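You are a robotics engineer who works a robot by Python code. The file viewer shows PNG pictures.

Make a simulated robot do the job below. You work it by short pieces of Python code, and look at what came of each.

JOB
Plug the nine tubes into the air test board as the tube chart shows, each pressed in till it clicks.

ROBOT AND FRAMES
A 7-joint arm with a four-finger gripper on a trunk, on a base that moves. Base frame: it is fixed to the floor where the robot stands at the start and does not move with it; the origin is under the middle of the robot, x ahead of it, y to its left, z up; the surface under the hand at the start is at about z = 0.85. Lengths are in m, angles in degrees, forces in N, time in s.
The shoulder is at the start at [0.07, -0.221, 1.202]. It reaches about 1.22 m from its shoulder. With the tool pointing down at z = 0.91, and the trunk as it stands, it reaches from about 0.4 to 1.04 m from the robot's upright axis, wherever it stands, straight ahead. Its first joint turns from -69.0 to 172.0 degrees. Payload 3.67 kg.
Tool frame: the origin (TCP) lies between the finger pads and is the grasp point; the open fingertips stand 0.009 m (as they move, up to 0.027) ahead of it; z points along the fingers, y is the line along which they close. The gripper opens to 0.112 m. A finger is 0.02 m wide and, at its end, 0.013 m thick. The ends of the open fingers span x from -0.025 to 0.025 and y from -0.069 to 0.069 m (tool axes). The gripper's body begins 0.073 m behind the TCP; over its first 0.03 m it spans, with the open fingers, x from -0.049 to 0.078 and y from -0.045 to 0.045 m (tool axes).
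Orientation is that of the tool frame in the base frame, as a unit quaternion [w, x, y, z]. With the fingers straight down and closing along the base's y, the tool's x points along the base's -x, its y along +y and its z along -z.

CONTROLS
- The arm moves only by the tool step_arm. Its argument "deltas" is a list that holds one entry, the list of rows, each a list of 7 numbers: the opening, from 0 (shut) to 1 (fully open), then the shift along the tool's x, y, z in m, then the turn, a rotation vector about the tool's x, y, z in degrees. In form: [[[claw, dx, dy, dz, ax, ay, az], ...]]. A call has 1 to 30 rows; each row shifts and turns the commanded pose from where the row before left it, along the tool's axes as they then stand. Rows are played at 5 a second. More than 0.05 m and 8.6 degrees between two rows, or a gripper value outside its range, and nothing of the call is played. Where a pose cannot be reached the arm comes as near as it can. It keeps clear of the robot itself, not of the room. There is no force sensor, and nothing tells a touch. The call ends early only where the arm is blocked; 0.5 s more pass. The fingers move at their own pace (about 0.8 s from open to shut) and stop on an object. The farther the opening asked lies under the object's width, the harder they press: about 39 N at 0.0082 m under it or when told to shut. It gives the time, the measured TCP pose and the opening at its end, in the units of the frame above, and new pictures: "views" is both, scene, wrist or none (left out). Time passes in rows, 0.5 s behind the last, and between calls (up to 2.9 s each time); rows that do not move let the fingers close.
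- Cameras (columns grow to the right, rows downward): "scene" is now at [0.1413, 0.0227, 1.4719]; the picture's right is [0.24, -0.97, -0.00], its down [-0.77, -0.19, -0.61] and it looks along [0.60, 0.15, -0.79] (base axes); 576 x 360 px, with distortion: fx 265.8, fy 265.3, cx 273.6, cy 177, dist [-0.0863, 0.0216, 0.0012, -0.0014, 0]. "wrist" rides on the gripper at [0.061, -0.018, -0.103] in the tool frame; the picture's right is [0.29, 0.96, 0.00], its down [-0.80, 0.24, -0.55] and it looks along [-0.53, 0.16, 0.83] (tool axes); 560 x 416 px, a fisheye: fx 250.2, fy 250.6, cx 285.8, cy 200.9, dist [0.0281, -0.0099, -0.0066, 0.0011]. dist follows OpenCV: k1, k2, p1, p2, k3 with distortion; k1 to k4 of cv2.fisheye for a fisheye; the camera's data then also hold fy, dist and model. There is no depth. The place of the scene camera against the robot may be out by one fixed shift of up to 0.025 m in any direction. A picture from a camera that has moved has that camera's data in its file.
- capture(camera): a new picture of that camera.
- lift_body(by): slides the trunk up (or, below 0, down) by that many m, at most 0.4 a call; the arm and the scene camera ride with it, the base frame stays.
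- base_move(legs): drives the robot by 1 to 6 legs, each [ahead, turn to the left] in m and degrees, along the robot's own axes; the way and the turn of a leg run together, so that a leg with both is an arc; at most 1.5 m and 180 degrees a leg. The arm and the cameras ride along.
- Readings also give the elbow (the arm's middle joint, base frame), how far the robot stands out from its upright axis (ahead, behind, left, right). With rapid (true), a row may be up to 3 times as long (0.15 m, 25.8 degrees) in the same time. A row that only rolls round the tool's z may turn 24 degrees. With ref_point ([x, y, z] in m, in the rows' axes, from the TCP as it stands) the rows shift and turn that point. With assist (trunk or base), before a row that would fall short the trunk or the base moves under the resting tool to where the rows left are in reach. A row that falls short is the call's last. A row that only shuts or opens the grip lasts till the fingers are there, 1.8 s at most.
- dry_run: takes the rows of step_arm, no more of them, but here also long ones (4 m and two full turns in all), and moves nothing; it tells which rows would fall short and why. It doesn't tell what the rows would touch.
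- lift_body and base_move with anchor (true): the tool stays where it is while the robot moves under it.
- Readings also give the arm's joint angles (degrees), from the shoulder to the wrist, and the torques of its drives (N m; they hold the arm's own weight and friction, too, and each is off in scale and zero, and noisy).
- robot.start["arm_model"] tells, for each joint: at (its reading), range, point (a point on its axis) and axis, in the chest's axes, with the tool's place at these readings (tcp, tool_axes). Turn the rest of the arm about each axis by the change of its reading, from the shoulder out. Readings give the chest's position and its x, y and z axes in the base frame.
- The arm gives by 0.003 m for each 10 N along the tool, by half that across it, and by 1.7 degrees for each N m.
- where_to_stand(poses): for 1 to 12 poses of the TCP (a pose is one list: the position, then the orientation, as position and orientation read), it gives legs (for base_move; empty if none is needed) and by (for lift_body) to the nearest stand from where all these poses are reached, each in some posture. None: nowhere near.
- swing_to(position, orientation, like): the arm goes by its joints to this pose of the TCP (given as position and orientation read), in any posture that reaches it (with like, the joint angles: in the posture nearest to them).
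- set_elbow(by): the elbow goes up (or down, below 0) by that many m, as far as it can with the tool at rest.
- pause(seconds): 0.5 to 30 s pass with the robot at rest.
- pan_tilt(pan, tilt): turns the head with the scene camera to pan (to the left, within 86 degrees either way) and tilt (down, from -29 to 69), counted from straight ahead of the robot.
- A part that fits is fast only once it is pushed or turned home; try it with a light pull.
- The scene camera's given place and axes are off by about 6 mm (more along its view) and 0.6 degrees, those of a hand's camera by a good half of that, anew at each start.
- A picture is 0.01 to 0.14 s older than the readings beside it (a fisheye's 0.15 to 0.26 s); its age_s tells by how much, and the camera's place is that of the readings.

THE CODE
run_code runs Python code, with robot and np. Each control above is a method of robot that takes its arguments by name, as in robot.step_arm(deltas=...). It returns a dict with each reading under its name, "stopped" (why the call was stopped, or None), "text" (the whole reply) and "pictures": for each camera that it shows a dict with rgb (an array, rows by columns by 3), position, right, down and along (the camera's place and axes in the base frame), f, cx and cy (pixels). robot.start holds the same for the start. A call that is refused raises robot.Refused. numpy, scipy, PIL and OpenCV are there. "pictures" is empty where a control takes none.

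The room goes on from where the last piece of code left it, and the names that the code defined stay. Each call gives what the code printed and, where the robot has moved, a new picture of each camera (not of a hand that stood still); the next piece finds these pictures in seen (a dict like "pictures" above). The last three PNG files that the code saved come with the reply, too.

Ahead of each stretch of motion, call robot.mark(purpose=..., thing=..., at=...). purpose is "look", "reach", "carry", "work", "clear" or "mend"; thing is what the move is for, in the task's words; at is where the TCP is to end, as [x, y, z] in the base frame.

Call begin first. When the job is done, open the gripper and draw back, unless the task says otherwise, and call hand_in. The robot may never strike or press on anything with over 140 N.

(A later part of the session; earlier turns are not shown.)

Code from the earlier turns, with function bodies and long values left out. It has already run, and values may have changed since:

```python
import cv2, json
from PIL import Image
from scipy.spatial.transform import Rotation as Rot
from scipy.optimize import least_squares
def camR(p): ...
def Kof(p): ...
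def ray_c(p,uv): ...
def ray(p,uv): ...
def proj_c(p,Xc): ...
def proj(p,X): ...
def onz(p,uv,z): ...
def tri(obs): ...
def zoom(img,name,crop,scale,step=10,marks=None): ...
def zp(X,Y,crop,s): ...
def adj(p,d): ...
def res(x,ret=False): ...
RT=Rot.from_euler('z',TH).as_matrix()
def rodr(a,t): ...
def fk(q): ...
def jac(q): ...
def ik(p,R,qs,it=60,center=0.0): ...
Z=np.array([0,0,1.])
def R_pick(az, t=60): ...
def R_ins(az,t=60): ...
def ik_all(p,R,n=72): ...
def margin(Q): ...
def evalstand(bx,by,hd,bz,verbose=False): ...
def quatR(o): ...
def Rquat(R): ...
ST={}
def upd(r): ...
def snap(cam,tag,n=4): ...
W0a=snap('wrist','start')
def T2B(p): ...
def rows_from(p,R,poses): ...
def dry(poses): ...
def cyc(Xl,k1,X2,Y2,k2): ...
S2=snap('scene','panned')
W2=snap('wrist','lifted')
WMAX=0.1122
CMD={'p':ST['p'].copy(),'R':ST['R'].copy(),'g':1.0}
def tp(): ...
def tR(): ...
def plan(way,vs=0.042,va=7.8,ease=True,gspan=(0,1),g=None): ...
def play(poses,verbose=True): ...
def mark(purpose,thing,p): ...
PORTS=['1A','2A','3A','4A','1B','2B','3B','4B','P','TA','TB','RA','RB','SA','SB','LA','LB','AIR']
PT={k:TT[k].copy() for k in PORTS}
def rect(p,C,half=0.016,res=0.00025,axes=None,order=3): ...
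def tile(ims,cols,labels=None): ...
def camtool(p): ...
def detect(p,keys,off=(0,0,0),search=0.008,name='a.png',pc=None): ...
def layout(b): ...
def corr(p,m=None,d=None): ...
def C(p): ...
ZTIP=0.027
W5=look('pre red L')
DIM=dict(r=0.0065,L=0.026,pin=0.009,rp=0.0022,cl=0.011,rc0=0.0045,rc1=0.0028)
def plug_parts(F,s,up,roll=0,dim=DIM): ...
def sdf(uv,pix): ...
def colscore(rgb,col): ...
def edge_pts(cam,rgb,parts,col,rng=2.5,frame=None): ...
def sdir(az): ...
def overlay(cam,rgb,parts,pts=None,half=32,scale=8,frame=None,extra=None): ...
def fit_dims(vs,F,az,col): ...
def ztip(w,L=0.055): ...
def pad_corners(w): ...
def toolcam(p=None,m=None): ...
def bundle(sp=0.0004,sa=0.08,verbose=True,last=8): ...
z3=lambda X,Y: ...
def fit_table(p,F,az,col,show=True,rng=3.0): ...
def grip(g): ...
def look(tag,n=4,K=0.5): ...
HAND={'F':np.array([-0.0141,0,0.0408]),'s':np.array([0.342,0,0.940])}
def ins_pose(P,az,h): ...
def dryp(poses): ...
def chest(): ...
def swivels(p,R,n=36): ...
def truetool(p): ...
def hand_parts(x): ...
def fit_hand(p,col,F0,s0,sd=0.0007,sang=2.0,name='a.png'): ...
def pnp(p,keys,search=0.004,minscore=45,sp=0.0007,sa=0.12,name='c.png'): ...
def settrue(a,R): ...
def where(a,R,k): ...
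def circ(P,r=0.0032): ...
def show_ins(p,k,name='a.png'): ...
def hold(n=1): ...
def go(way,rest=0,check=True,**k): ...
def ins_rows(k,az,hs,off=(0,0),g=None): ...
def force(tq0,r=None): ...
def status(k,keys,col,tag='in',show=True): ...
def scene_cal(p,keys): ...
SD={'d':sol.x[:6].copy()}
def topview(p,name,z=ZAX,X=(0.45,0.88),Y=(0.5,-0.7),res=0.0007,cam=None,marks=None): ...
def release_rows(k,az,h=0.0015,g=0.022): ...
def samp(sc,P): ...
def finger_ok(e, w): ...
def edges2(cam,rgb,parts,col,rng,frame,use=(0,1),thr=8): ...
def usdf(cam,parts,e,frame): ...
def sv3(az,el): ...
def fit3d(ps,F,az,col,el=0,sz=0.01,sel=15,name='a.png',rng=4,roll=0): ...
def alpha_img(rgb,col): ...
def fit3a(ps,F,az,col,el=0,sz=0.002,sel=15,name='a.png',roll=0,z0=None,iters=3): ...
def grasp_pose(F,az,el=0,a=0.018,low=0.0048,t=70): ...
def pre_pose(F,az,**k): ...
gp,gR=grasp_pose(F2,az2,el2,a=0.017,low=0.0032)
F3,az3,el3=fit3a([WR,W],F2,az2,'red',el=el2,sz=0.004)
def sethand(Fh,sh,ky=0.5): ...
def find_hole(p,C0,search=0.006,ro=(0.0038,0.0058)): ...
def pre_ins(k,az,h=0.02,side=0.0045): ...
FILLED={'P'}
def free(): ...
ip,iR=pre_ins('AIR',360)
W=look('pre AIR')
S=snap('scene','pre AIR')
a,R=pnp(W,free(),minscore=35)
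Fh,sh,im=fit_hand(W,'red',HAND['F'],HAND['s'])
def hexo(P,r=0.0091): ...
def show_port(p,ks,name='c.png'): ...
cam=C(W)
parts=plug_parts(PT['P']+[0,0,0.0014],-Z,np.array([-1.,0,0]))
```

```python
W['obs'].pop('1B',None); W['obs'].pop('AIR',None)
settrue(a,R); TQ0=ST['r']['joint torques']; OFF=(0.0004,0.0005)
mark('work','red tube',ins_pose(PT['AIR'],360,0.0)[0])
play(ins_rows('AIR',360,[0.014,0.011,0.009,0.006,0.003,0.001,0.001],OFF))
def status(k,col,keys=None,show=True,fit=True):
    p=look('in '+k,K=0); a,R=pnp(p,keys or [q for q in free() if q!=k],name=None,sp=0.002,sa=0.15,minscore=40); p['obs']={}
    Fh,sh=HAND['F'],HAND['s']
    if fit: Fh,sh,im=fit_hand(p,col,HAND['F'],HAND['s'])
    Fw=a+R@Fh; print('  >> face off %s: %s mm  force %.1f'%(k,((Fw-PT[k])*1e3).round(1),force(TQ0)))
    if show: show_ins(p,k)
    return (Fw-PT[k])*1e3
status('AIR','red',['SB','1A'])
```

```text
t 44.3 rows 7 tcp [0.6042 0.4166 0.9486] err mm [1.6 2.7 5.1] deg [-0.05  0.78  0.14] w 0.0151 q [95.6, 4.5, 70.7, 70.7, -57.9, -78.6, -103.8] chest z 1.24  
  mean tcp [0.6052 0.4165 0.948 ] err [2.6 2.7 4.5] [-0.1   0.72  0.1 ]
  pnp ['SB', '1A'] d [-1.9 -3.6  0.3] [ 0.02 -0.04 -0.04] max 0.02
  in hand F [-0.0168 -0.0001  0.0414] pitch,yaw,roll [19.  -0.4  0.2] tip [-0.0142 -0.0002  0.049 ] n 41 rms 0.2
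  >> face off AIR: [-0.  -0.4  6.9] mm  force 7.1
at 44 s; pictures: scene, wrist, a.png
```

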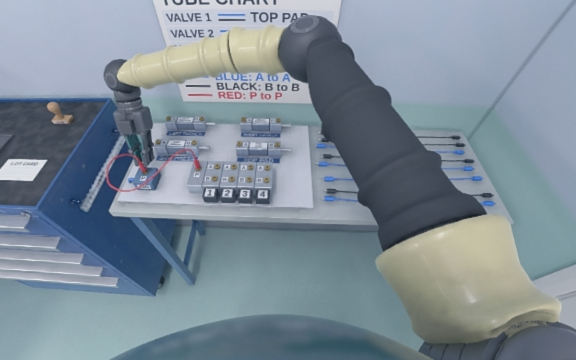

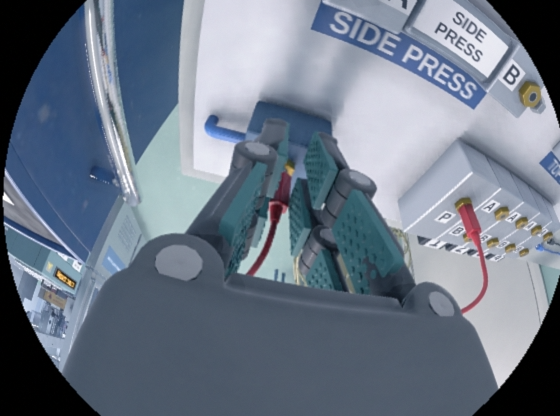

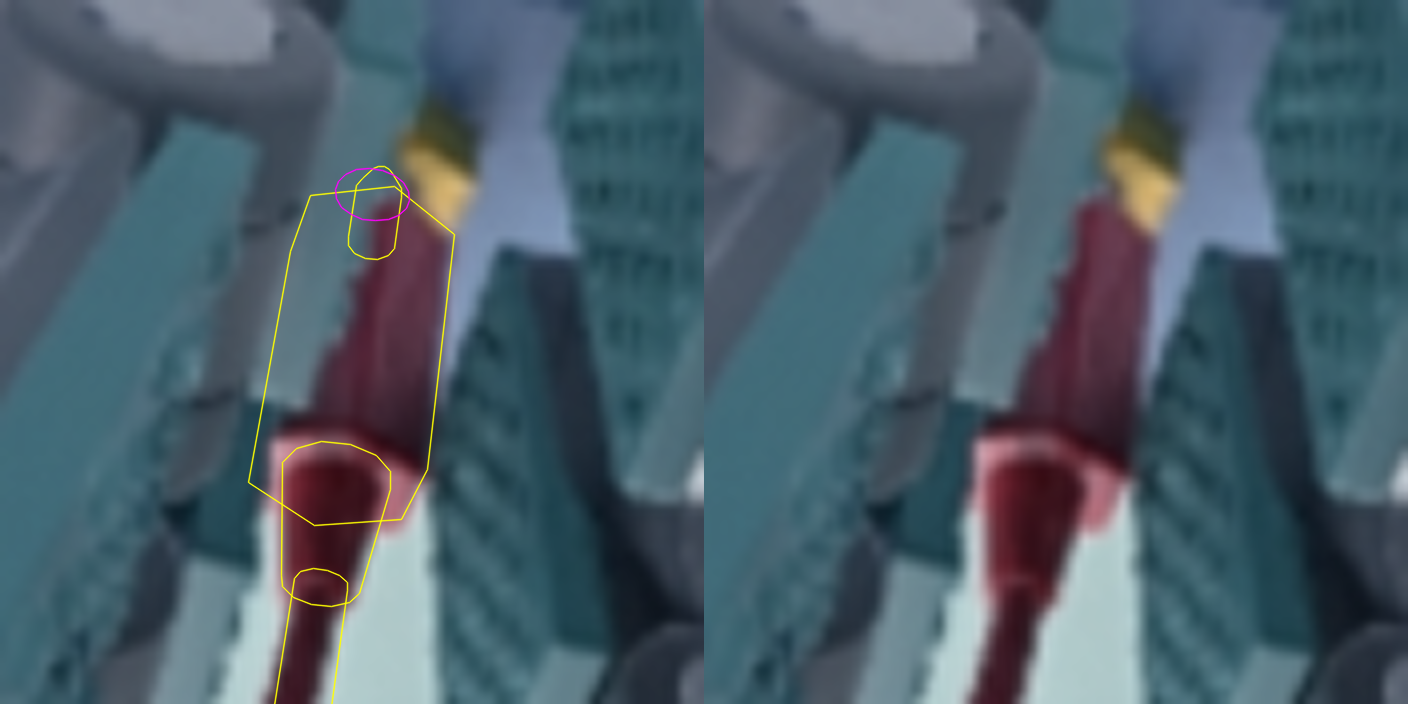

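```python
play(ins_rows('AIR',360,[-0.002,-0.005,-0.006,-0.006,-0.006],(0.0005,0.0009)))
status('AIR','red',['SB','1A'])
```

```text
t 45.4 rows 5 tcp [0.6038 0.4162 0.9435] err mm [1.1 2.  7. ] deg [-0.24  0.94  0.18] w 0.0151 q [95.2, 4.2, 70.4, 70.2, -57.8, -78.6, -104.2] chest z 1.2406  
  mean tcp [0.6054 0.4172 0.9425] err [2.7 2.9 6. ] [-0.29  0.95  0.2 ]
  pnp ['SB', '1A'] d [-2.  -3.9 -0.1] [ 0.03 -0.04 -0.03] max 0.03
  in hand F [-0.0147  0.0005  0.0424] pitch,yaw,roll [19.9  0.4  9.8] tip [-0.012   0.0005  0.0499] n 41 rms 0.49
  >> face off AIR: [ 1.6 -0.8 -0.6] mm  force 9.7
at 45 s; pictures: scene, wrist, a.png
```

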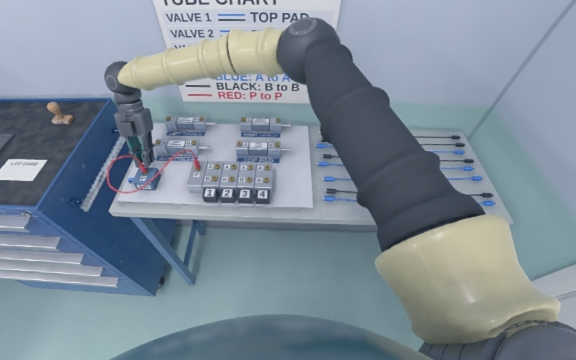

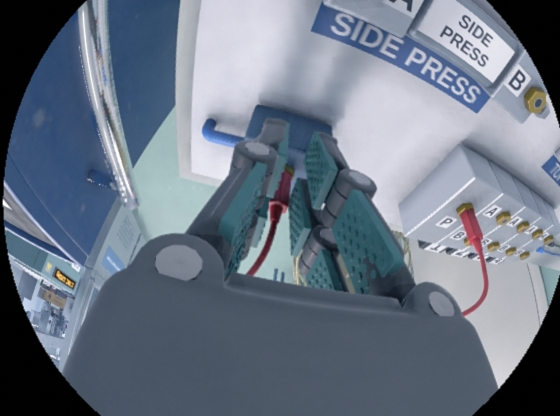

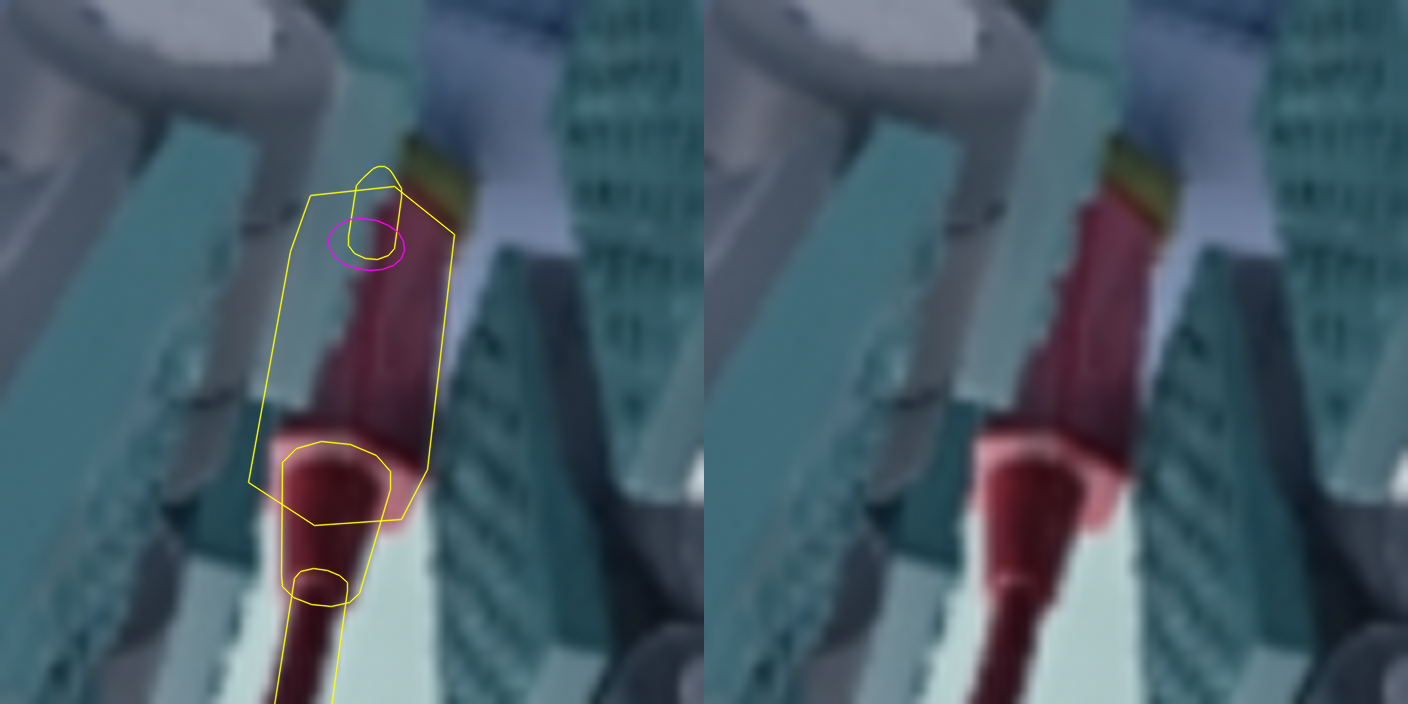

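```python
OFF=(0.0005,0.0009)
play(ins_rows('AIR',360,[-0.009,-0.009,-0.004,0.001,0.004,0.004,0.004],OFF))
status('AIR','red',['SB','1A'],fit=False)
```

```text
t 46.9 rows 7 tcp [0.6029 0.4162 0.9441] err mm [ 0.3  2.  -2.4] deg [-0.14 -0.27  0.47] w 0.0151 q [95.4, 4.6, 70.8, 71.3, -59.2, -78.1, -103.3] chest z 1.2404  
  mean tcp [0.6043 0.4169 0.9432] err [ 1.6  2.6 -3.4] [-0.16 -0.22  0.5 ]
  pnp ['SB', '1A'] d [-1.9 -3.4  0.4] [ 0.02 -0.04 -0.04] max 0.02
  >> face off AIR: [ 0.5 -0.   0.8] mm  force -8.6
at 47 s; pictures: scene, wrist, a.png
```

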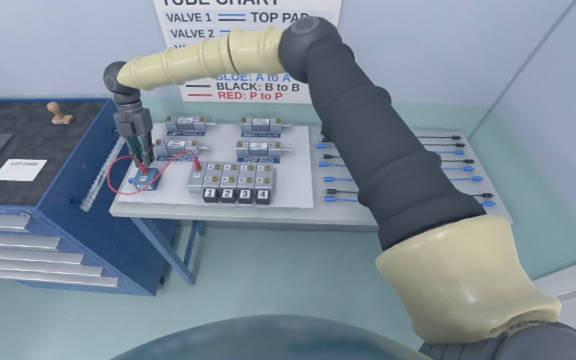

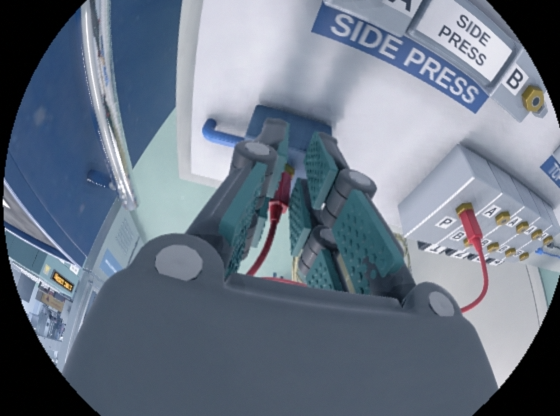

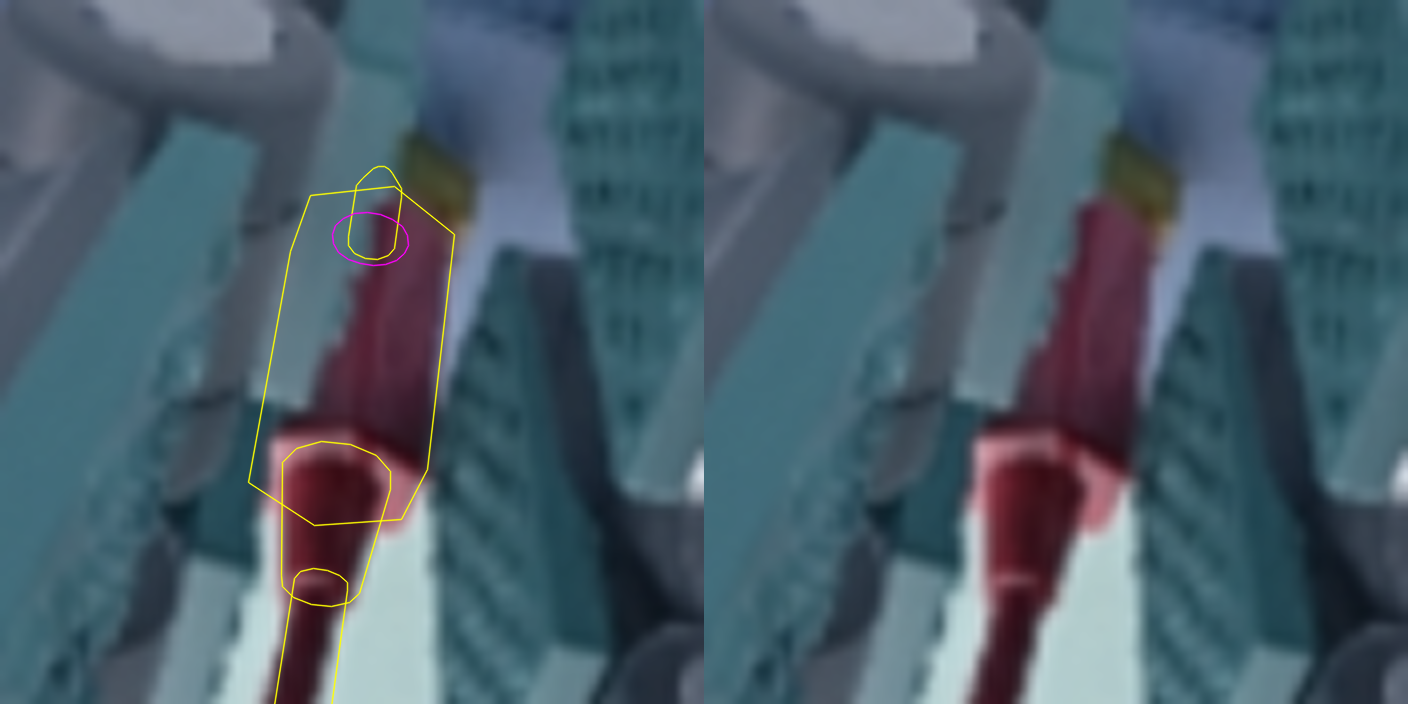

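```python
FILLED.add('AIR'); ZAX=0.8577
LP={'b1':(0.530,-0.117),'k1':(0.558,-0.126),'b2':(0.603,-0.123),'b3':(0.664,-0.110),'k2':(0.698,-0.128),'b4':(0.745,-0.110),'k3':(0.776,-0.129),'k4':(0.814,-0.129)}
def release(k,az,thing,off=(0,0),h=0.0005,g=0.022):
    a,R=ins_pose(PT[k]+np.array([off[0],off[1],0]),az,h); out=a+0.022*sdir(az)+0.022*Z
    mark('clear',thing,out)
    play([(g/WMAX,T2B(a),RT@R)])
    # back to the readings' frame for the long way
    e=(np.array(ST['r']['position'])-CMD['p']); CMD['p']=CMD['p']+e; FILLED.add(k)
    return out+e@RT,R
def to_pre(F,az,thing,way,el=0,lift=0.0,g=0.026,**k):
    pp,pR=pre_pose(F,az,el=el,**k); pp=pp+lift*Z
    mark('reach',thing,grasp_pose(F,az,el=el,**k)[0])
    go(way+[(pp,pR)],rest=2,g=g/WMAX,gspan=(0.3,0.9))
    return look('pre '+thing),snap('scene','pre '+thing)
w0=release('AIR',360,'red tube',OFF)
F=np.array([*LP['b2'],ZAX])
W,S=to_pre(F,90,'blue tube',[w0,(np.array([0.64,0.39,1.06]),R_pick(345,-12)),(np.array([0.63,0.21,1.12]),R_pick(260,0)),(np.array([0.61,0.01,1.08]),R_pick(175,12)),(np.array([0.604,-0.15,0.985]),R_pick(110,50))])
a,R=pnp(W,['4A','4B','TB','3A','3B'],minscore=12,sp=0.001)
F,az,el=fit3a([W],F,90,'blue',sz=0.0003,sel=1)
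```

```text
t 47.6 rows 1 tcp [0.6052 0.4182 0.9448] err mm [2.5 3.9 1.8] deg [-0.07  0.41 -0.11] w 0.0214 q [95.2, 4.4, 70.9, 70.6, -58.7, -78.4, -103.4] chest z 1.2406  
t 54.1 rows 30 tcp [ 0.6076 -0.0593  1.0492] err mm [ 0.7 -0.3 -3. ] deg [0.29 0.47 0.07] w 0.0234 q [139.4, 46.5, 23.6, 113.1, -33.0, -57.0, 68.5] chest z 1.2386  
t 57.3 rows 12 tcp [ 0.6028 -0.1869  0.9094] err mm [-0.2 -0.9 -2.5] deg [ 0.33  0.33 -0.06] w 0.0248 q [126.9, 84.3, 19.0, 111.7, -3.1, -41.5, 62.4] chest z 1.241  
  mean tcp [ 0.6035 -0.1864  0.9097] err [ 0.5 -0.4 -2.2] [ 0.37  0.31 -0.05]
  pnp ['4A', '4B', 'TB'] d [-0.7  0.3 -0.8] [-0.06 -0.04  0.07] max 0.12
  plug blue [ 0.6045 -0.1249  0.8577] az,el,roll [92.5  0.1 -2.7] rms 0.063
at 57 s; pictures: scene, wrist, c.png, a.png
```

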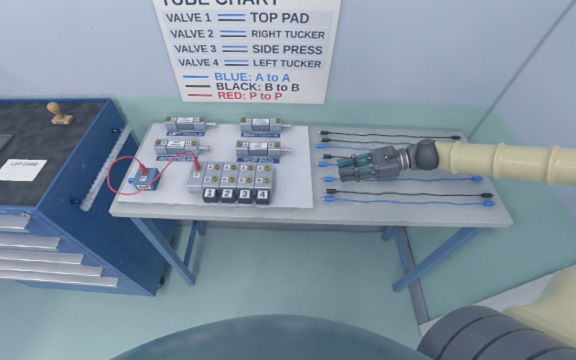

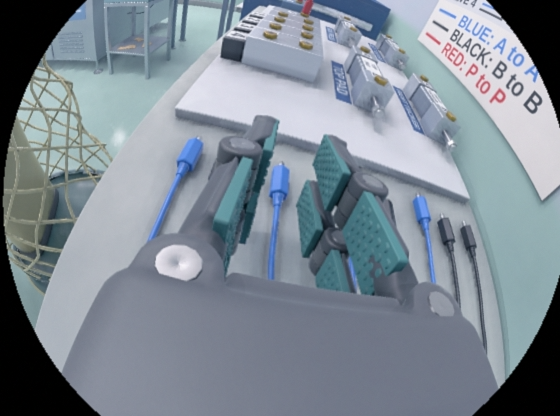

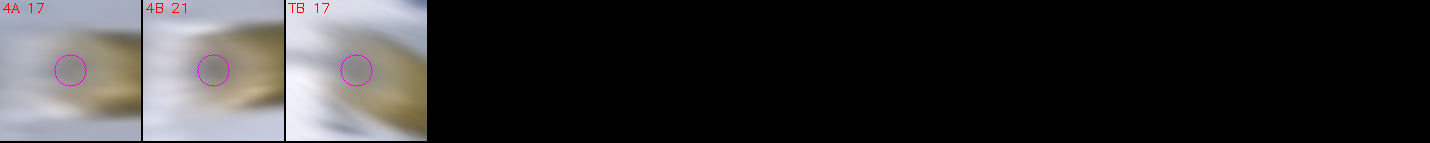

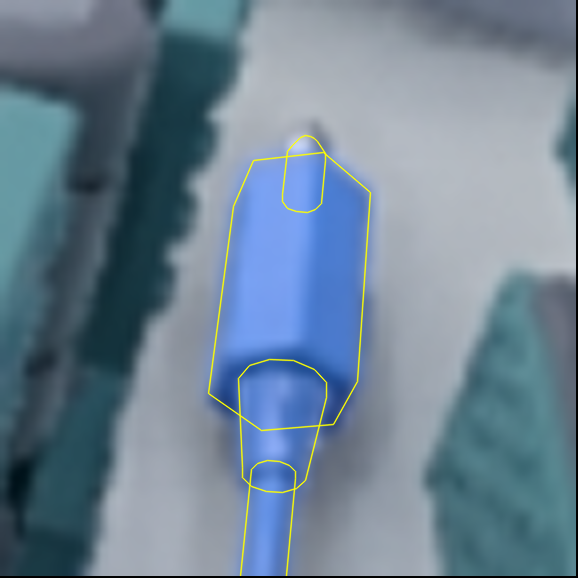

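```python
DIM['pin']=0.009
def descend(Wp,F,az,col,el=0,a=0.018,low=0.0045,t=70,sz=0.0005,sel=1,fit=None):
    settrue(*truetool(Wp)); gp,gR=grasp_pose(F,az,el,a=a,low=low,t=t)
    go([(gp-0.005*gR[:,2]+0.013*Z,gR),(gp,gR)],g=0.022/WMAX,vs=0.02,rest=2)
    W=look('at plug',K=0)
    # keep the same offset from the readings as in the picture before; blend with the commanded step
    W['d']=np.r_[0.5*Wp.get('d',np.zeros(6))[:3]+0.5*(CMD['p']-W['tp2']),Wp.get('d',np.zeros(6))[3:]]
    F3,az3,el3=(fit or fit3a)([W],F,az,col,el=el,sz=sz,sel=sel,z0=F[2])
    ta,tRr=truetool(W); Ft=tRr.T@(F3-ta); st=tRr.T@sv3(np.radians(az3),np.radians(el3))
    print('  F in tool',Ft.round(4),'s',st.round(3),'C0 z',(ta+tRr@[-0.025,0,ZTIP])[2].round(4))
    return W,Ft,st
def close_on(Ft,st):
    assert abs(Ft[1])<0.0035 and abs(st[1])<0.15,'plug not centred'
    F_=Ft.copy(); F_[1]=0.0002; s_=st.copy(); s_[1]=0; sethand(F_,s_)
    grip(0.0); assert 0.013<ST['w']<0.0175,'grip width'
def arrive(k,az,col,way,thing,**kw):
    mark('carry',thing,ins_pose(PT[k],az,0.0)[0])
    go(way+[pre_ins(k,az,**kw)],rest=2)
    W=look('pre '+k); S=snap('scene','pre '+k)
    a,R=pnp(W,free(),minscore=45,search=0.006,sp=0.002); where(a,R,k)
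    fit_hand(W,col,HAND['F'],HAND['s']); show_ins(W,k); 
    im=np.array(Image.open('c.png')); show_port(W,[k]); im2=np.array(Image.open('c.png'))
    out=np.zeros((max(im.shape[0],im2.shape[0]),im.shape[1]+im2.shape[1],3),np.uint8); out[:im2.shape[0],:im2.shape[1]]=im2; out[:im.shape[0],im2.shape[1]:]=im; Image.fromarray(out).save('c.png')
    zoom(S['rgb'],'sc.png',(100,70,460,250),4,20)
    return W,S
Wg,Ft,st=descend(W,F,az,'blue')
close_on(Ft,st); p0=CMD['p']@RT
W,S=arrive('4A',180,'blue',[(p0+[0,0.005,0.03],R_pick(93,66)),(np.array([0.60,-0.08,0.965]),R_pick(120,32)),(np.array([0.583,0.01,0.985]),R_pick(160,-6))],'blue tube',side=0.006)
```

```text
t 58.8 rows 5 tcp [ 0.6042 -0.16    0.8868] err mm [-1.7 -0.3  0.8] deg [ 0.05 -0.05 -0.01] w 0.022 q [117.3, 77.4, 23.7, 110.1, 5.9, -41.1, 52.9] chest z 1.241  
  mean tcp [ 0.6057 -0.1593  0.8864] err [-0.3  0.4  0.4] [ 0.02 -0.01  0.01]
  plug blue [ 0.603  -0.1268  0.8578] az,el,roll [92.3  0.1 -3.4] rms 0.077
  F in tool [-0.015  -0.001   0.0403] s [0.344 0.004 0.939] C0 z 0.8529
t 59.3 rows 1 tcp [ 0.6058 -0.1603  0.8865] err mm [-0.2 -0.6  0.5] deg [0.13 0.   0.02] w 0.015 q [117.3, 77.3, 23.7, 110.1, 5.9, -41.1, 52.9] chest z 1.241  
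t 64.3 rows 20 tcp [0.5761 0.0462 0.9607] err mm [ 1.5  0.2 -0.2] deg [0.09 0.15 0.22] w 0.015 q [135.9, 17.6, 24.0, 130.3, -105.9, -36.6, 121.2] chest z 1.2407  
  mean tcp [0.5766 0.0461 0.9607] err [ 2.1  0.1 -0.2] [0.06 0.11 0.26]
  drop 4A 0.66
  pnp ['1A', '2A', '1B', '2B', '3B', '4B'] d [-1.7  1.6 -0.2] [-0.02 -0.03  0.02] max 0.1
  pin off 4A: [ 0.3 -4.1] mm, face height 19.6 mm, lean [-0.1  0. ] deg
  in hand F [-0.0152 -0.0005  0.0403] pitch,yaw,roll [20.1 -0.6  0.9] tip [-0.0121 -0.0006  0.0488] n 34 rms 0.19
at 64 s; pictures: scene, wrist, a.png, c.png, sc.png
```

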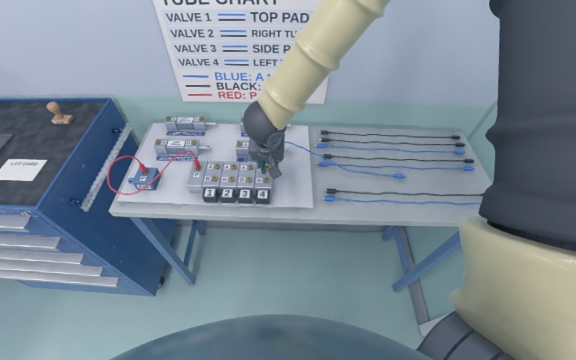

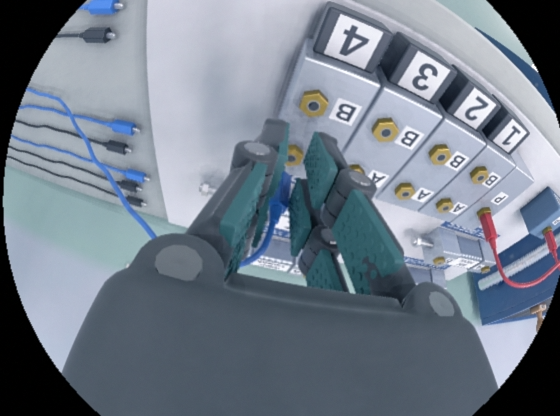

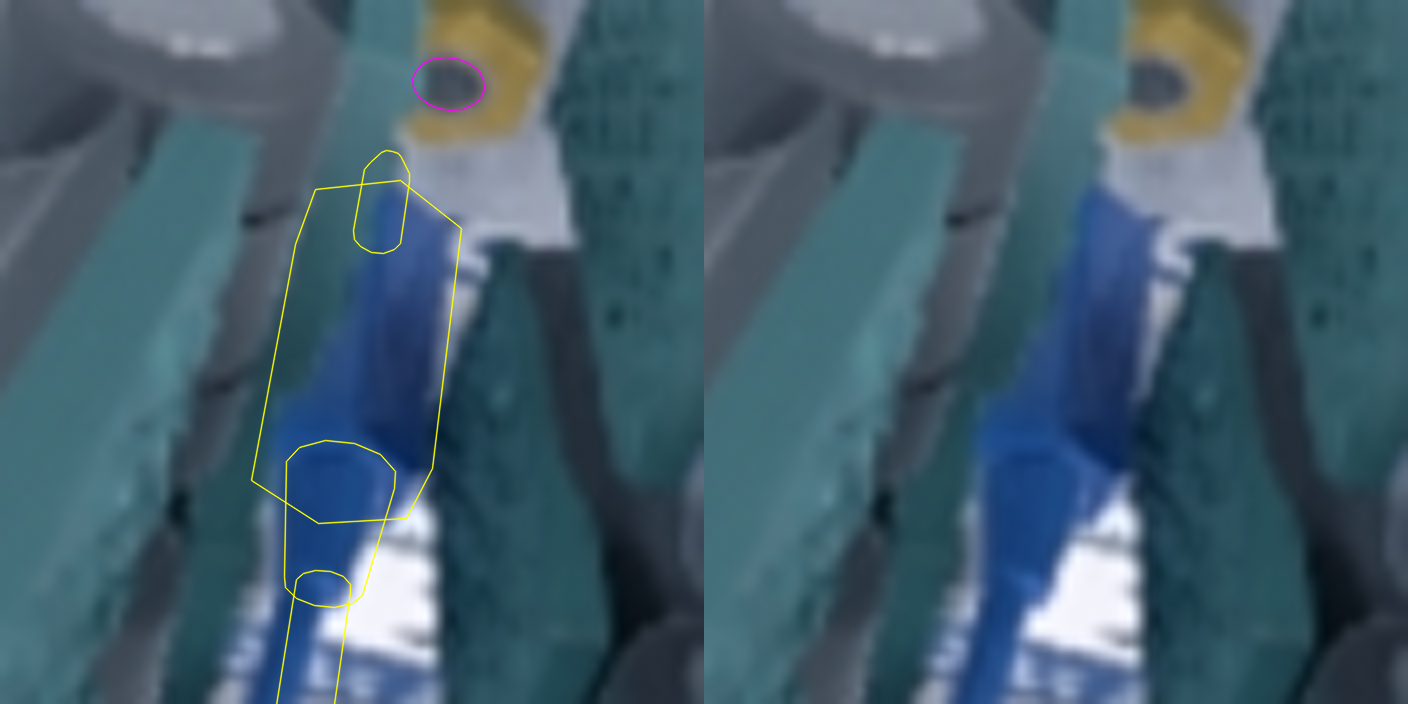

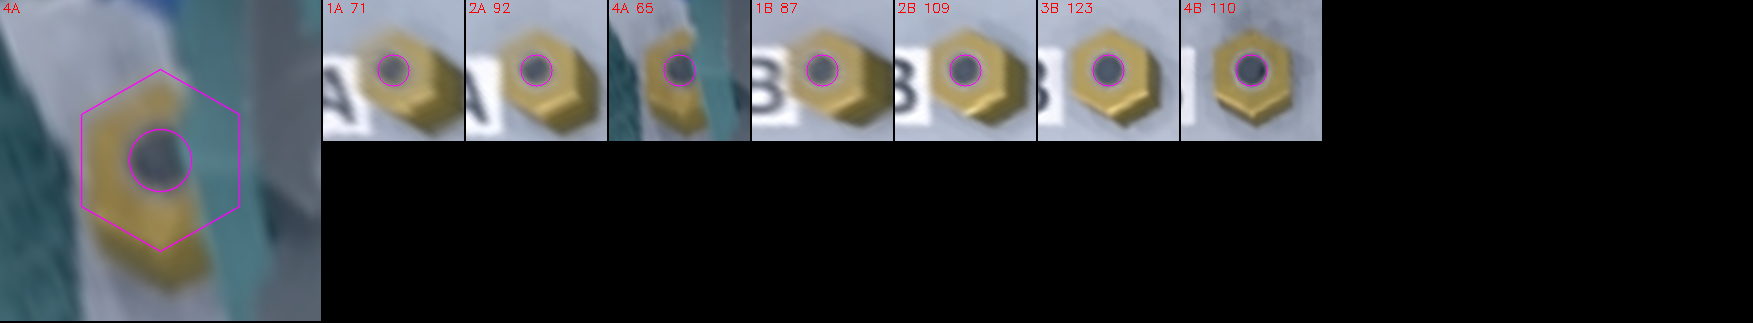

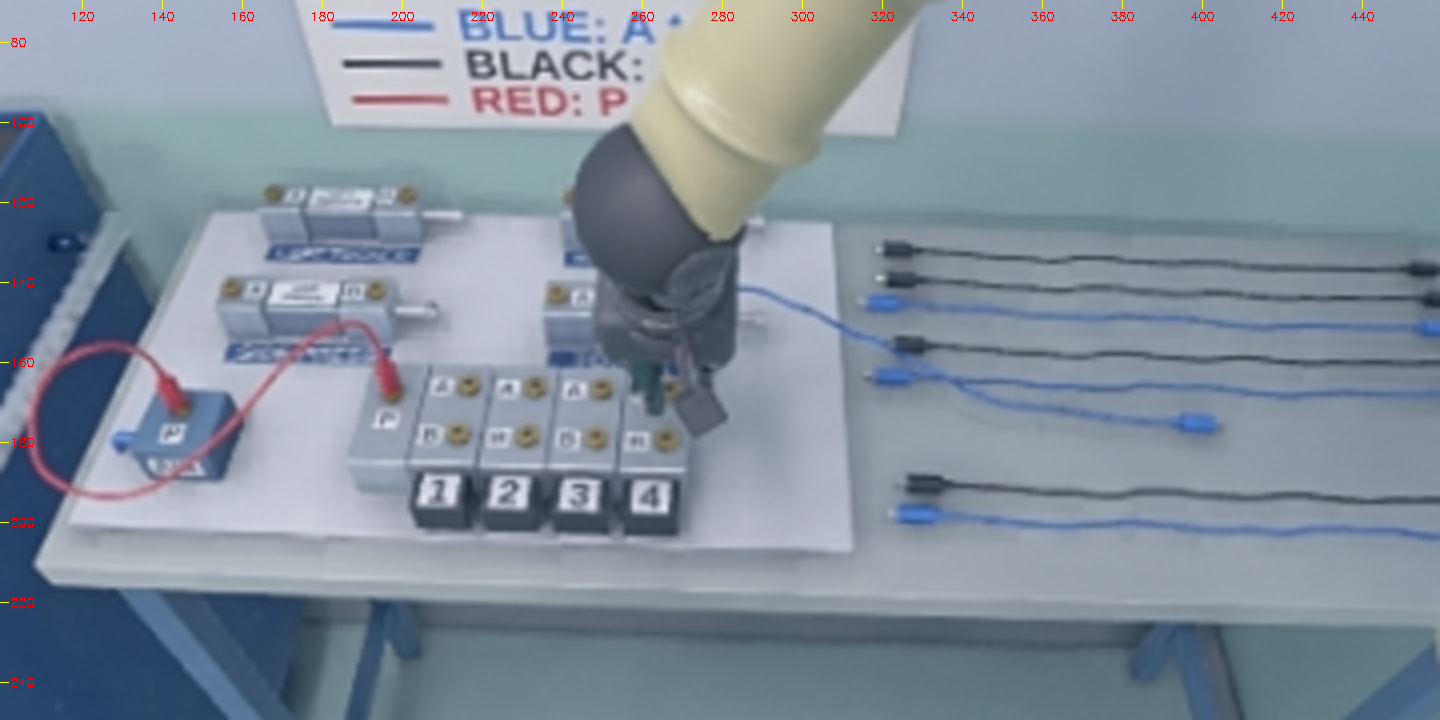

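```python
LEAN={'v':0.0}
def ins_pose(P,az,h):
    s=HAND['s']/np.linalg.norm(HAND['s']); t=np.degrees(np.arctan2(s[2],s[0])); R=R_ins(az,t)
    v=R@s; ax=np.cross(v,-Z); R=Rot.from_rotvec(ax).as_matrix()@R
    R=rodr(R[:,1],np.radians(LEAN['v']))@R
    tip=HAND['F']+0.004*s
    return np.array(P)+(h-0.004)*Z-R@tip,R
def c1_height(az=180):
    p,R=ins_pose(np.zeros(3),az,0); return (p+R@[0.025,0,ZTIP])*1e3
HAND['F']=np.array([-0.0151,-0.0004,0.0403])
print(c1_height()); LEAN['v']=2.5; print(c1_height())
assert c1_height()[2]>0
def press(W,k,az,col,thing,off=(0,0),keys=None,depth=-0.008):
    global TQ0
    settrue(*truetool(W)); TQ0=ST['r']['joint torques']
    mark('work',thing,ins_pose(PT[k],az,0.0)[0])
    play(ins_rows(k,az,[0.015,0.012,0.0105,0.008,0.005,0.002,-0.002,-0.005,depth,depth,depth],off))
    return status(k,col,keys,fit=False)
def pull(k,az,col,off=(0,0),keys=None,seat=0.0005):
    play(ins_rows(k,az,[-0.003,seat+0.001,seat+0.0035,seat+0.0035,seat+0.0035],off))
    im0=np.array(Image.open('a.png')); d=status(k,col,keys,fit=False); im1=np.array(Image.open('a.png'))
    Image.fromarray(np.concatenate([im0[:,704+150:704+560],im1[:,704+150:704+560],im1[:,150:560]],1)).save('a.png'); return d
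d=press(W,'4A',180,'blue','blue tube')
if d[2]<2.5: d=pull('4A',180,'blue',seat=d[2]*1e-3)
```

```text
[-42.22778071   0.4         -1.30940312]
[-42.07022703   0.4          0.52998595]
t 66.6 rows 11 tcp [0.5758 0.052  0.9435] err mm [-0.3 -0.5  9.5] deg [-0.05 -1.81 -0.31] w 0.015 q [133.6, 16.8, 24.2, 129.1, -106.6, -36.5, 122.6] chest z 1.2396  
  mean tcp [0.5759 0.052  0.9434] err [-0.2 -0.6  9.3] [-0.05 -1.7  -0.32]
  pnp ['1A', '2A', '1B', '2B', '3B', '4B'] d [-1.6  0.2  0.2] [-0.02 -0.02  0.02] max 0.07
  >> face off 4A: [-0.6 -0.6  2.4] mm  force 21.8
t 67.7 rows 5 tcp [0.5755 0.0517 0.9453] err mm [-0.6 -0.8 -2.6] deg [-0.02  0.34 -0.16] w 0.015 q [134.2, 17.0, 23.9, 128.6, -102.6, -34.9, 118.6] chest z 1.2398  
  mean tcp [0.5758 0.0516 0.945 ] err [-0.2 -1.  -2.9] [ 0.05  0.28 -0.15]
  pnp ['1A', '2A', '1B', '2B', '3B', '4B'] d [-0.8 -0.2 -0. ] [ 0.1  -0.08  0.07] max 0.13
  >> face off 4A: [-0.9 -0.8  3. ] mm  force -9.5
at 68 s; pictures: scene, wrist, a.png
```

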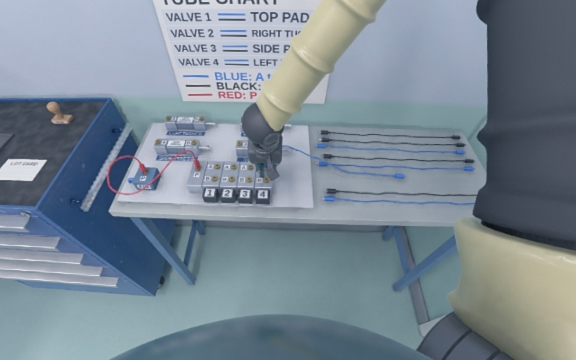

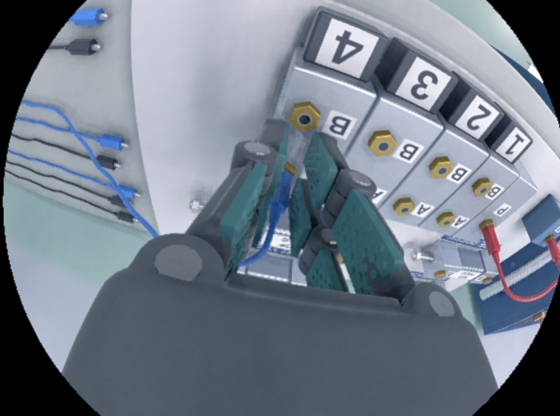

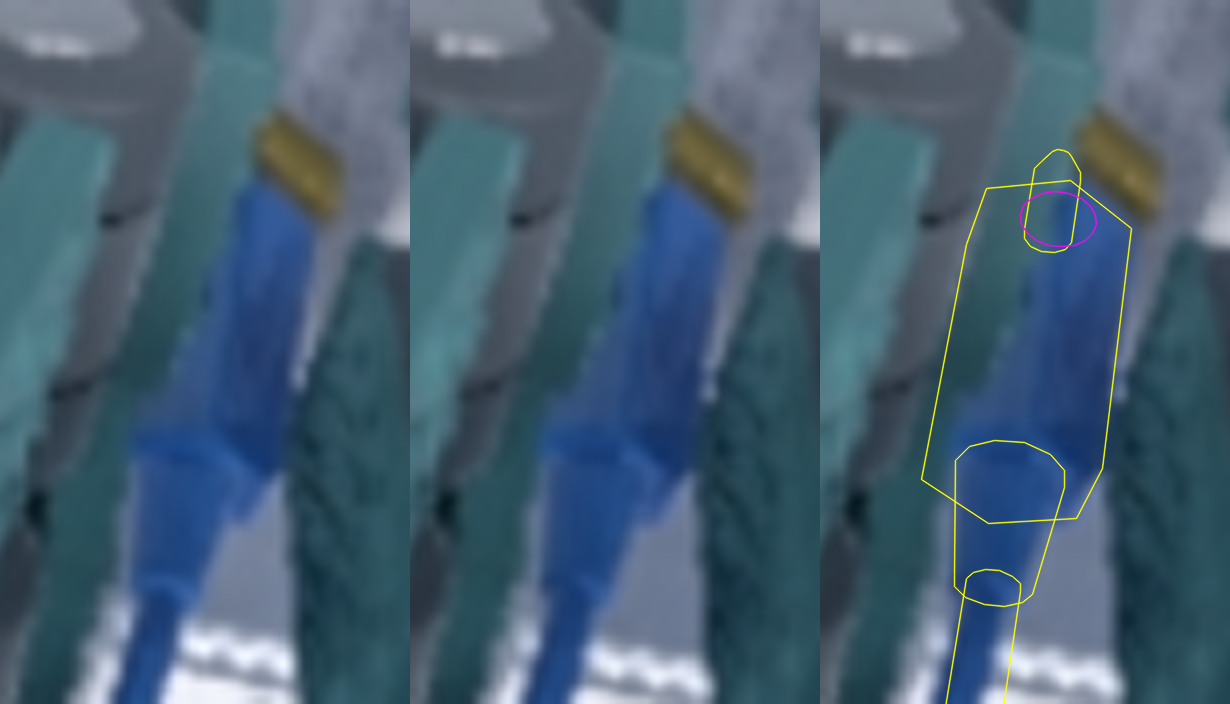

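```python
S=snap('scene','4A in')
def find_free(S,col,X,Y,name='a.png'):
    a=topview(S,None,X=X,Y=Y,res=0.0005); s=alpha_img(a,col); s=s-np.median(s); s=cv2.GaussianBlur(s,(0,0),7)
    s[:30]=0; s[:,:50]=0
    i,j=np.unravel_index(s.argmax(),s.shape); return np.array([X[1]-i*0.0005,Y[0]-j*0.0005,ZAX])
def free_plug(S,col,X,Y,az=270):
    c=find_free(S,col,X,Y); F,az,el=fit3a([S],c+0.012*sdir(az),az,col,sz=0.0003,sel=1,name=None)
    topview(S,'a.png',X=(F[0]-0.07,F[0]+0.07),Y=(F[1]+0.2,F[1]-0.08),res=0.00025,marks=[F,F-0.024*sdir(az)]); return F,az
F,az=free_plug(S,'blue',(0.58,0.66),(-0.25,-0.45))
# wall: chart corners from two head pictures and the wrist pictures
cs=adj(S2,SD['d'])
for o in ([(cs,zp(857,96,(110,80),4)),(C(W2),zp(33,662,(20,0),4)),(C(W5),z3(1377,137)),(C(W0a),z3(1070,744))],):
    X,r=tri(o); print('chart corner',(X@RT).round(4),r)
```

```text
plug blue [ 0.6245 -0.377   0.8577] az,el,roll [269.3   0.   -5.3] rms 0.095
chart corner [ 0.7146 -0.0781  1.0291] [array([-10.1,   7.1]), array([-17.1, -36.1]), array([99.2, 50.1]), array([ 55.6, -47.7])]
at 68 s; pictures: a.png
```

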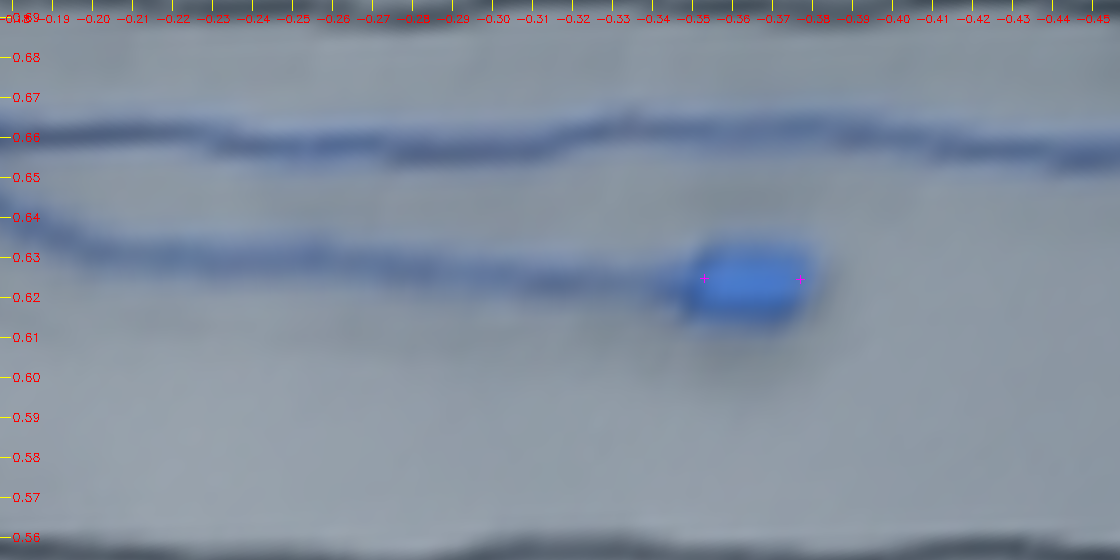

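```python
for o in ([(cs,zp(857,96,(110,80),4)),(C(W2),zp(33,662,(20,0),4)),(C(W0a),z3(1070,744))],[(C(W5),z3(1377,137)),(C(W0a),z3(1633,613))]):
    X,r=tri(o); print('chart corner',(X@RT).round(4),r)
w0=release('4A',180,'blue tube',h=0.002)
az=267
W,S=to_pre(F,az,'blue tube',[w0,(np.array([0.535,0.01,1.02]),R_pick(192,-8)),(np.array([0.56,-0.14,1.04]),R_pick(228,25)),(np.array([0.615,-0.27,0.975]),R_pick(258,55))],t=65)
F,az,el=fit3a([W],F,az,'blue',sz=0.0003,sel=1)
print(fit3a([W,S],F,az,'blue',sz=0.01,sel=10,name=None))
```

```text
chart corner [ 0.869  -0.132   0.9411] [array([-0.3, -0. ]), array([-0.1, -0.2]), array([-0.4,  0.2])]
chart corner [0.8726 0.3701 0.9409] [array([-0.4, -0.4]), array([-0.3,  0.4])]
t 69.2 rows 1 tcp [0.5763 0.0505 0.9431] err mm [ 0.3 -2.1 -0.9] deg [ 0.12 -0.18 -0.34] w 0.0216 q [134.0, 17.1, 23.7, 128.7, -103.9, -35.1, 119.7] chest z 1.2399  
t 73.3 rows 20 tcp [ 0.625  -0.3186  0.9175] err mm [-2.6 -0.6  1.9] deg [-0.39  0.04 -0.17] w 0.0255 q [121.4, 27.7, 8.5, 113.6, -88.9, -86.8, -5.8] chest z 1.2407  
  mean tcp [ 0.6257 -0.3191  0.9169] err [-1.8 -1.1  1.3] [-0.34  0.09 -0.11]
  plug blue [ 0.6269 -0.3789  0.8577] az,el,roll [268.6   0.   12.4] rms 0.069
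  plug blue [ 0.627  -0.3808  0.856 ] az,el,roll [269.8   4.2  -1.3] rms 0.085
(array([ 0.62704216, -0.38078641,  0.85595049]), np.float64(269.77092456602463), np.float64(4.200461691129137))
at 73 s; pictures: scene, wrist, a.png
```

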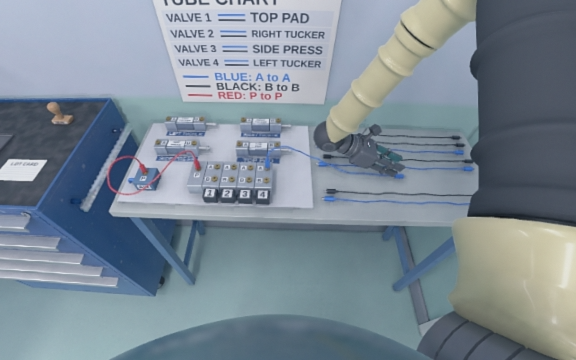

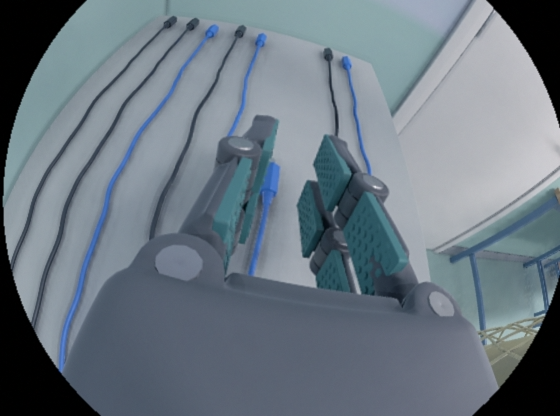

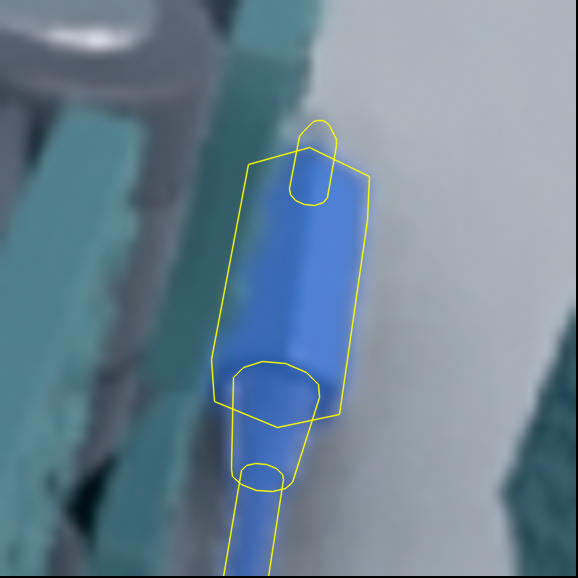

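```python
import inspect
ROLLSD={'v':3}
def fit3a(ps,F,az,col,el=0,sz=0.002,sel=15,name='a.png',roll=0,z0=None,iters=3):
    cams=[adj(p,SD['d']) if p['cam']=='scene' else C(p) for p in ps]; z0=ZAX if z0 is None else z0
    x=np.r_[F,np.radians(az),np.radians(el),np.radians(roll)]; mk=lambda x:plug_parts(x[:3],sv3(x[3],x[4]),Z,x[5])
    from scipy.special import erf
    for it in range(iters):
        D=[]
        for p,c in zip(ps,cams):
            uv=[proj(c,q@RT.T) for q in mk(x)]; al=np.concatenate(uv[:2]); lo=al.min(0).astype(int)-6; hi=al.max(0).astype(int)+7
            G=np.stack(np.meshgrid(np.arange(lo[0],hi[0]),np.arange(lo[1],hi[1])),-1).reshape(-1,2)
            d=np.minimum(sdf(uv[0],G),sdf(uv[1],G)); k=d<(5 if it==0 else 3)
            if p['cam']=='wrist': k&=finger_ok(G-[1.0,0],p['w'])|(G[:,0]<170)|(G[:,1]<105)
            if col=='black': k&=sdf(uv[3],G)>0.5
            G=G[k]; d=d[k]; v=alpha_img(p['rgb'],col)[G[:,1],G[:,0]]
            fg=np.percentile(v[d<0],35); bg=np.median(v[d>1.5]); D.append((G,np.clip((v-bg)/(fg-bg),0,1)))
        def f(x):
            r=[]
            for p,c,(G,v) in zip(ps,cams,D):
                uv=[proj(c,q@RT.T) for q in mk(x)]; sg=0.7 if col=='black' else 1.0
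                al=0
                for u in uv[:3]: al=np.maximum(al,0.5-0.5*erf(sdf(u,G)/sg/1.414))
                r.append((al-v)/0.3)
            return np.concatenate(r+[[(x[2]-z0)/sz*3,(x[4]-np.radians(el))/np.radians(sel)*3,(x[5]-np.radians(roll))/np.radians(ROLLSD['v'])*2]])
        s=least_squares(f,x,loss='soft_l1',f_scale=1,x_scale=[1e-3]*3+[.05]*3); x=s.x
    print('  plug',col,x[:3].round(4),'az,el,roll',np.degrees(x[3:]).round(1),'rms',(np.sqrt((s.fun[:-3]**2).mean())*.3).round(3))
    if name: Image.fromarray(tile([overlay(c,p['rgb'],mk(x),None,*((36,8) if p['cam']=='wrist' else (18,16))) for p,c in zip(ps,cams)],len(ps))).save(name)
    return x[:3],np.degrees(x[3])%360,np.degrees(x[4])
ZAX=0.8572
def pre_pose(F,az,**k):
    p,R=grasp_pose(F,az,**k); return p-0.03*R[:,2]+0.016*Z-0.002*R[:,1],R
F,az,el=fit3a([W],F,az,'blue',sz=0.0003,sel=1)
Wg,Ft,st=descend(W,F,az,'blue',t=65,a=0.018,low=0.0042)
def span(way,k):
    out=[]
    for g,p,R in plan(way):
        c=p@RT+RT.T@R@(HAND['F']-0.034*HAND['s']); out.append(np.linalg.norm(c-PT[k]-0.034*Z))
    return np.round(out,3)
HAND['F']=Ft*[1,0,1]; HAND['s']=st*[1,0,1]; LEAN['v']=1.0; p0=CMD['p']@RT
way=[(p0+[0,0.012,0.035],R_pick(267,60)),(np.array([0.62,-0.22,1.07]),R_pick(250,30)),(np.array([0.64,0.02,1.19]),R_pick(215,-5)),(np.array([0.72,0.24,1.14]),R_pick(180,-22)),(np.array([0.775,0.385,1.02]),R_pick(168,-24))]
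print(span(way+[pre_ins('LA',168)],'4A')); print(dryp(plan(way+[pre_ins('LA',168)])))
```

```text
plug blue [ 0.6272 -0.3792  0.8572] az,el,roll [ 2.692e+02  1.000e-01 -3.000e-01] rms 0.052
t 74.8 rows 6 tcp [ 0.6281 -0.3468  0.8873] err mm [0.4 0.5 0.2] deg [ 0.18 -0.3  -0.17] w 0.0226 q [119.1, 28.9, 6.3, 113.1, -93.8, -83.8, -5.0] chest z 1.241  
  mean tcp [ 0.6287 -0.3469  0.887 ] err [ 1.1  0.4 -0.1] [ 0.17 -0.3  -0.13]
  plug blue [ 0.6274 -0.3785  0.8588] az,el,roll [ 2.696e+02  1.000e-01 -3.800e+00] rms 0.049
  F in tool [-0.0123  0.0004  0.0404] s [ 0.427 -0.009  0.904] C0 z 0.8529
[0.396 0.372 0.347 0.323 0.3   0.279 0.262 0.25  0.243 0.24  0.242 0.246
 0.249 0.251 0.257 0.266 0.279 0.295 0.312 0.329 0.345 0.361 0.378 0.395
 0.411 0.418]
every row is in reach
at 75 s; pictures: scene, wrist, a.png
```

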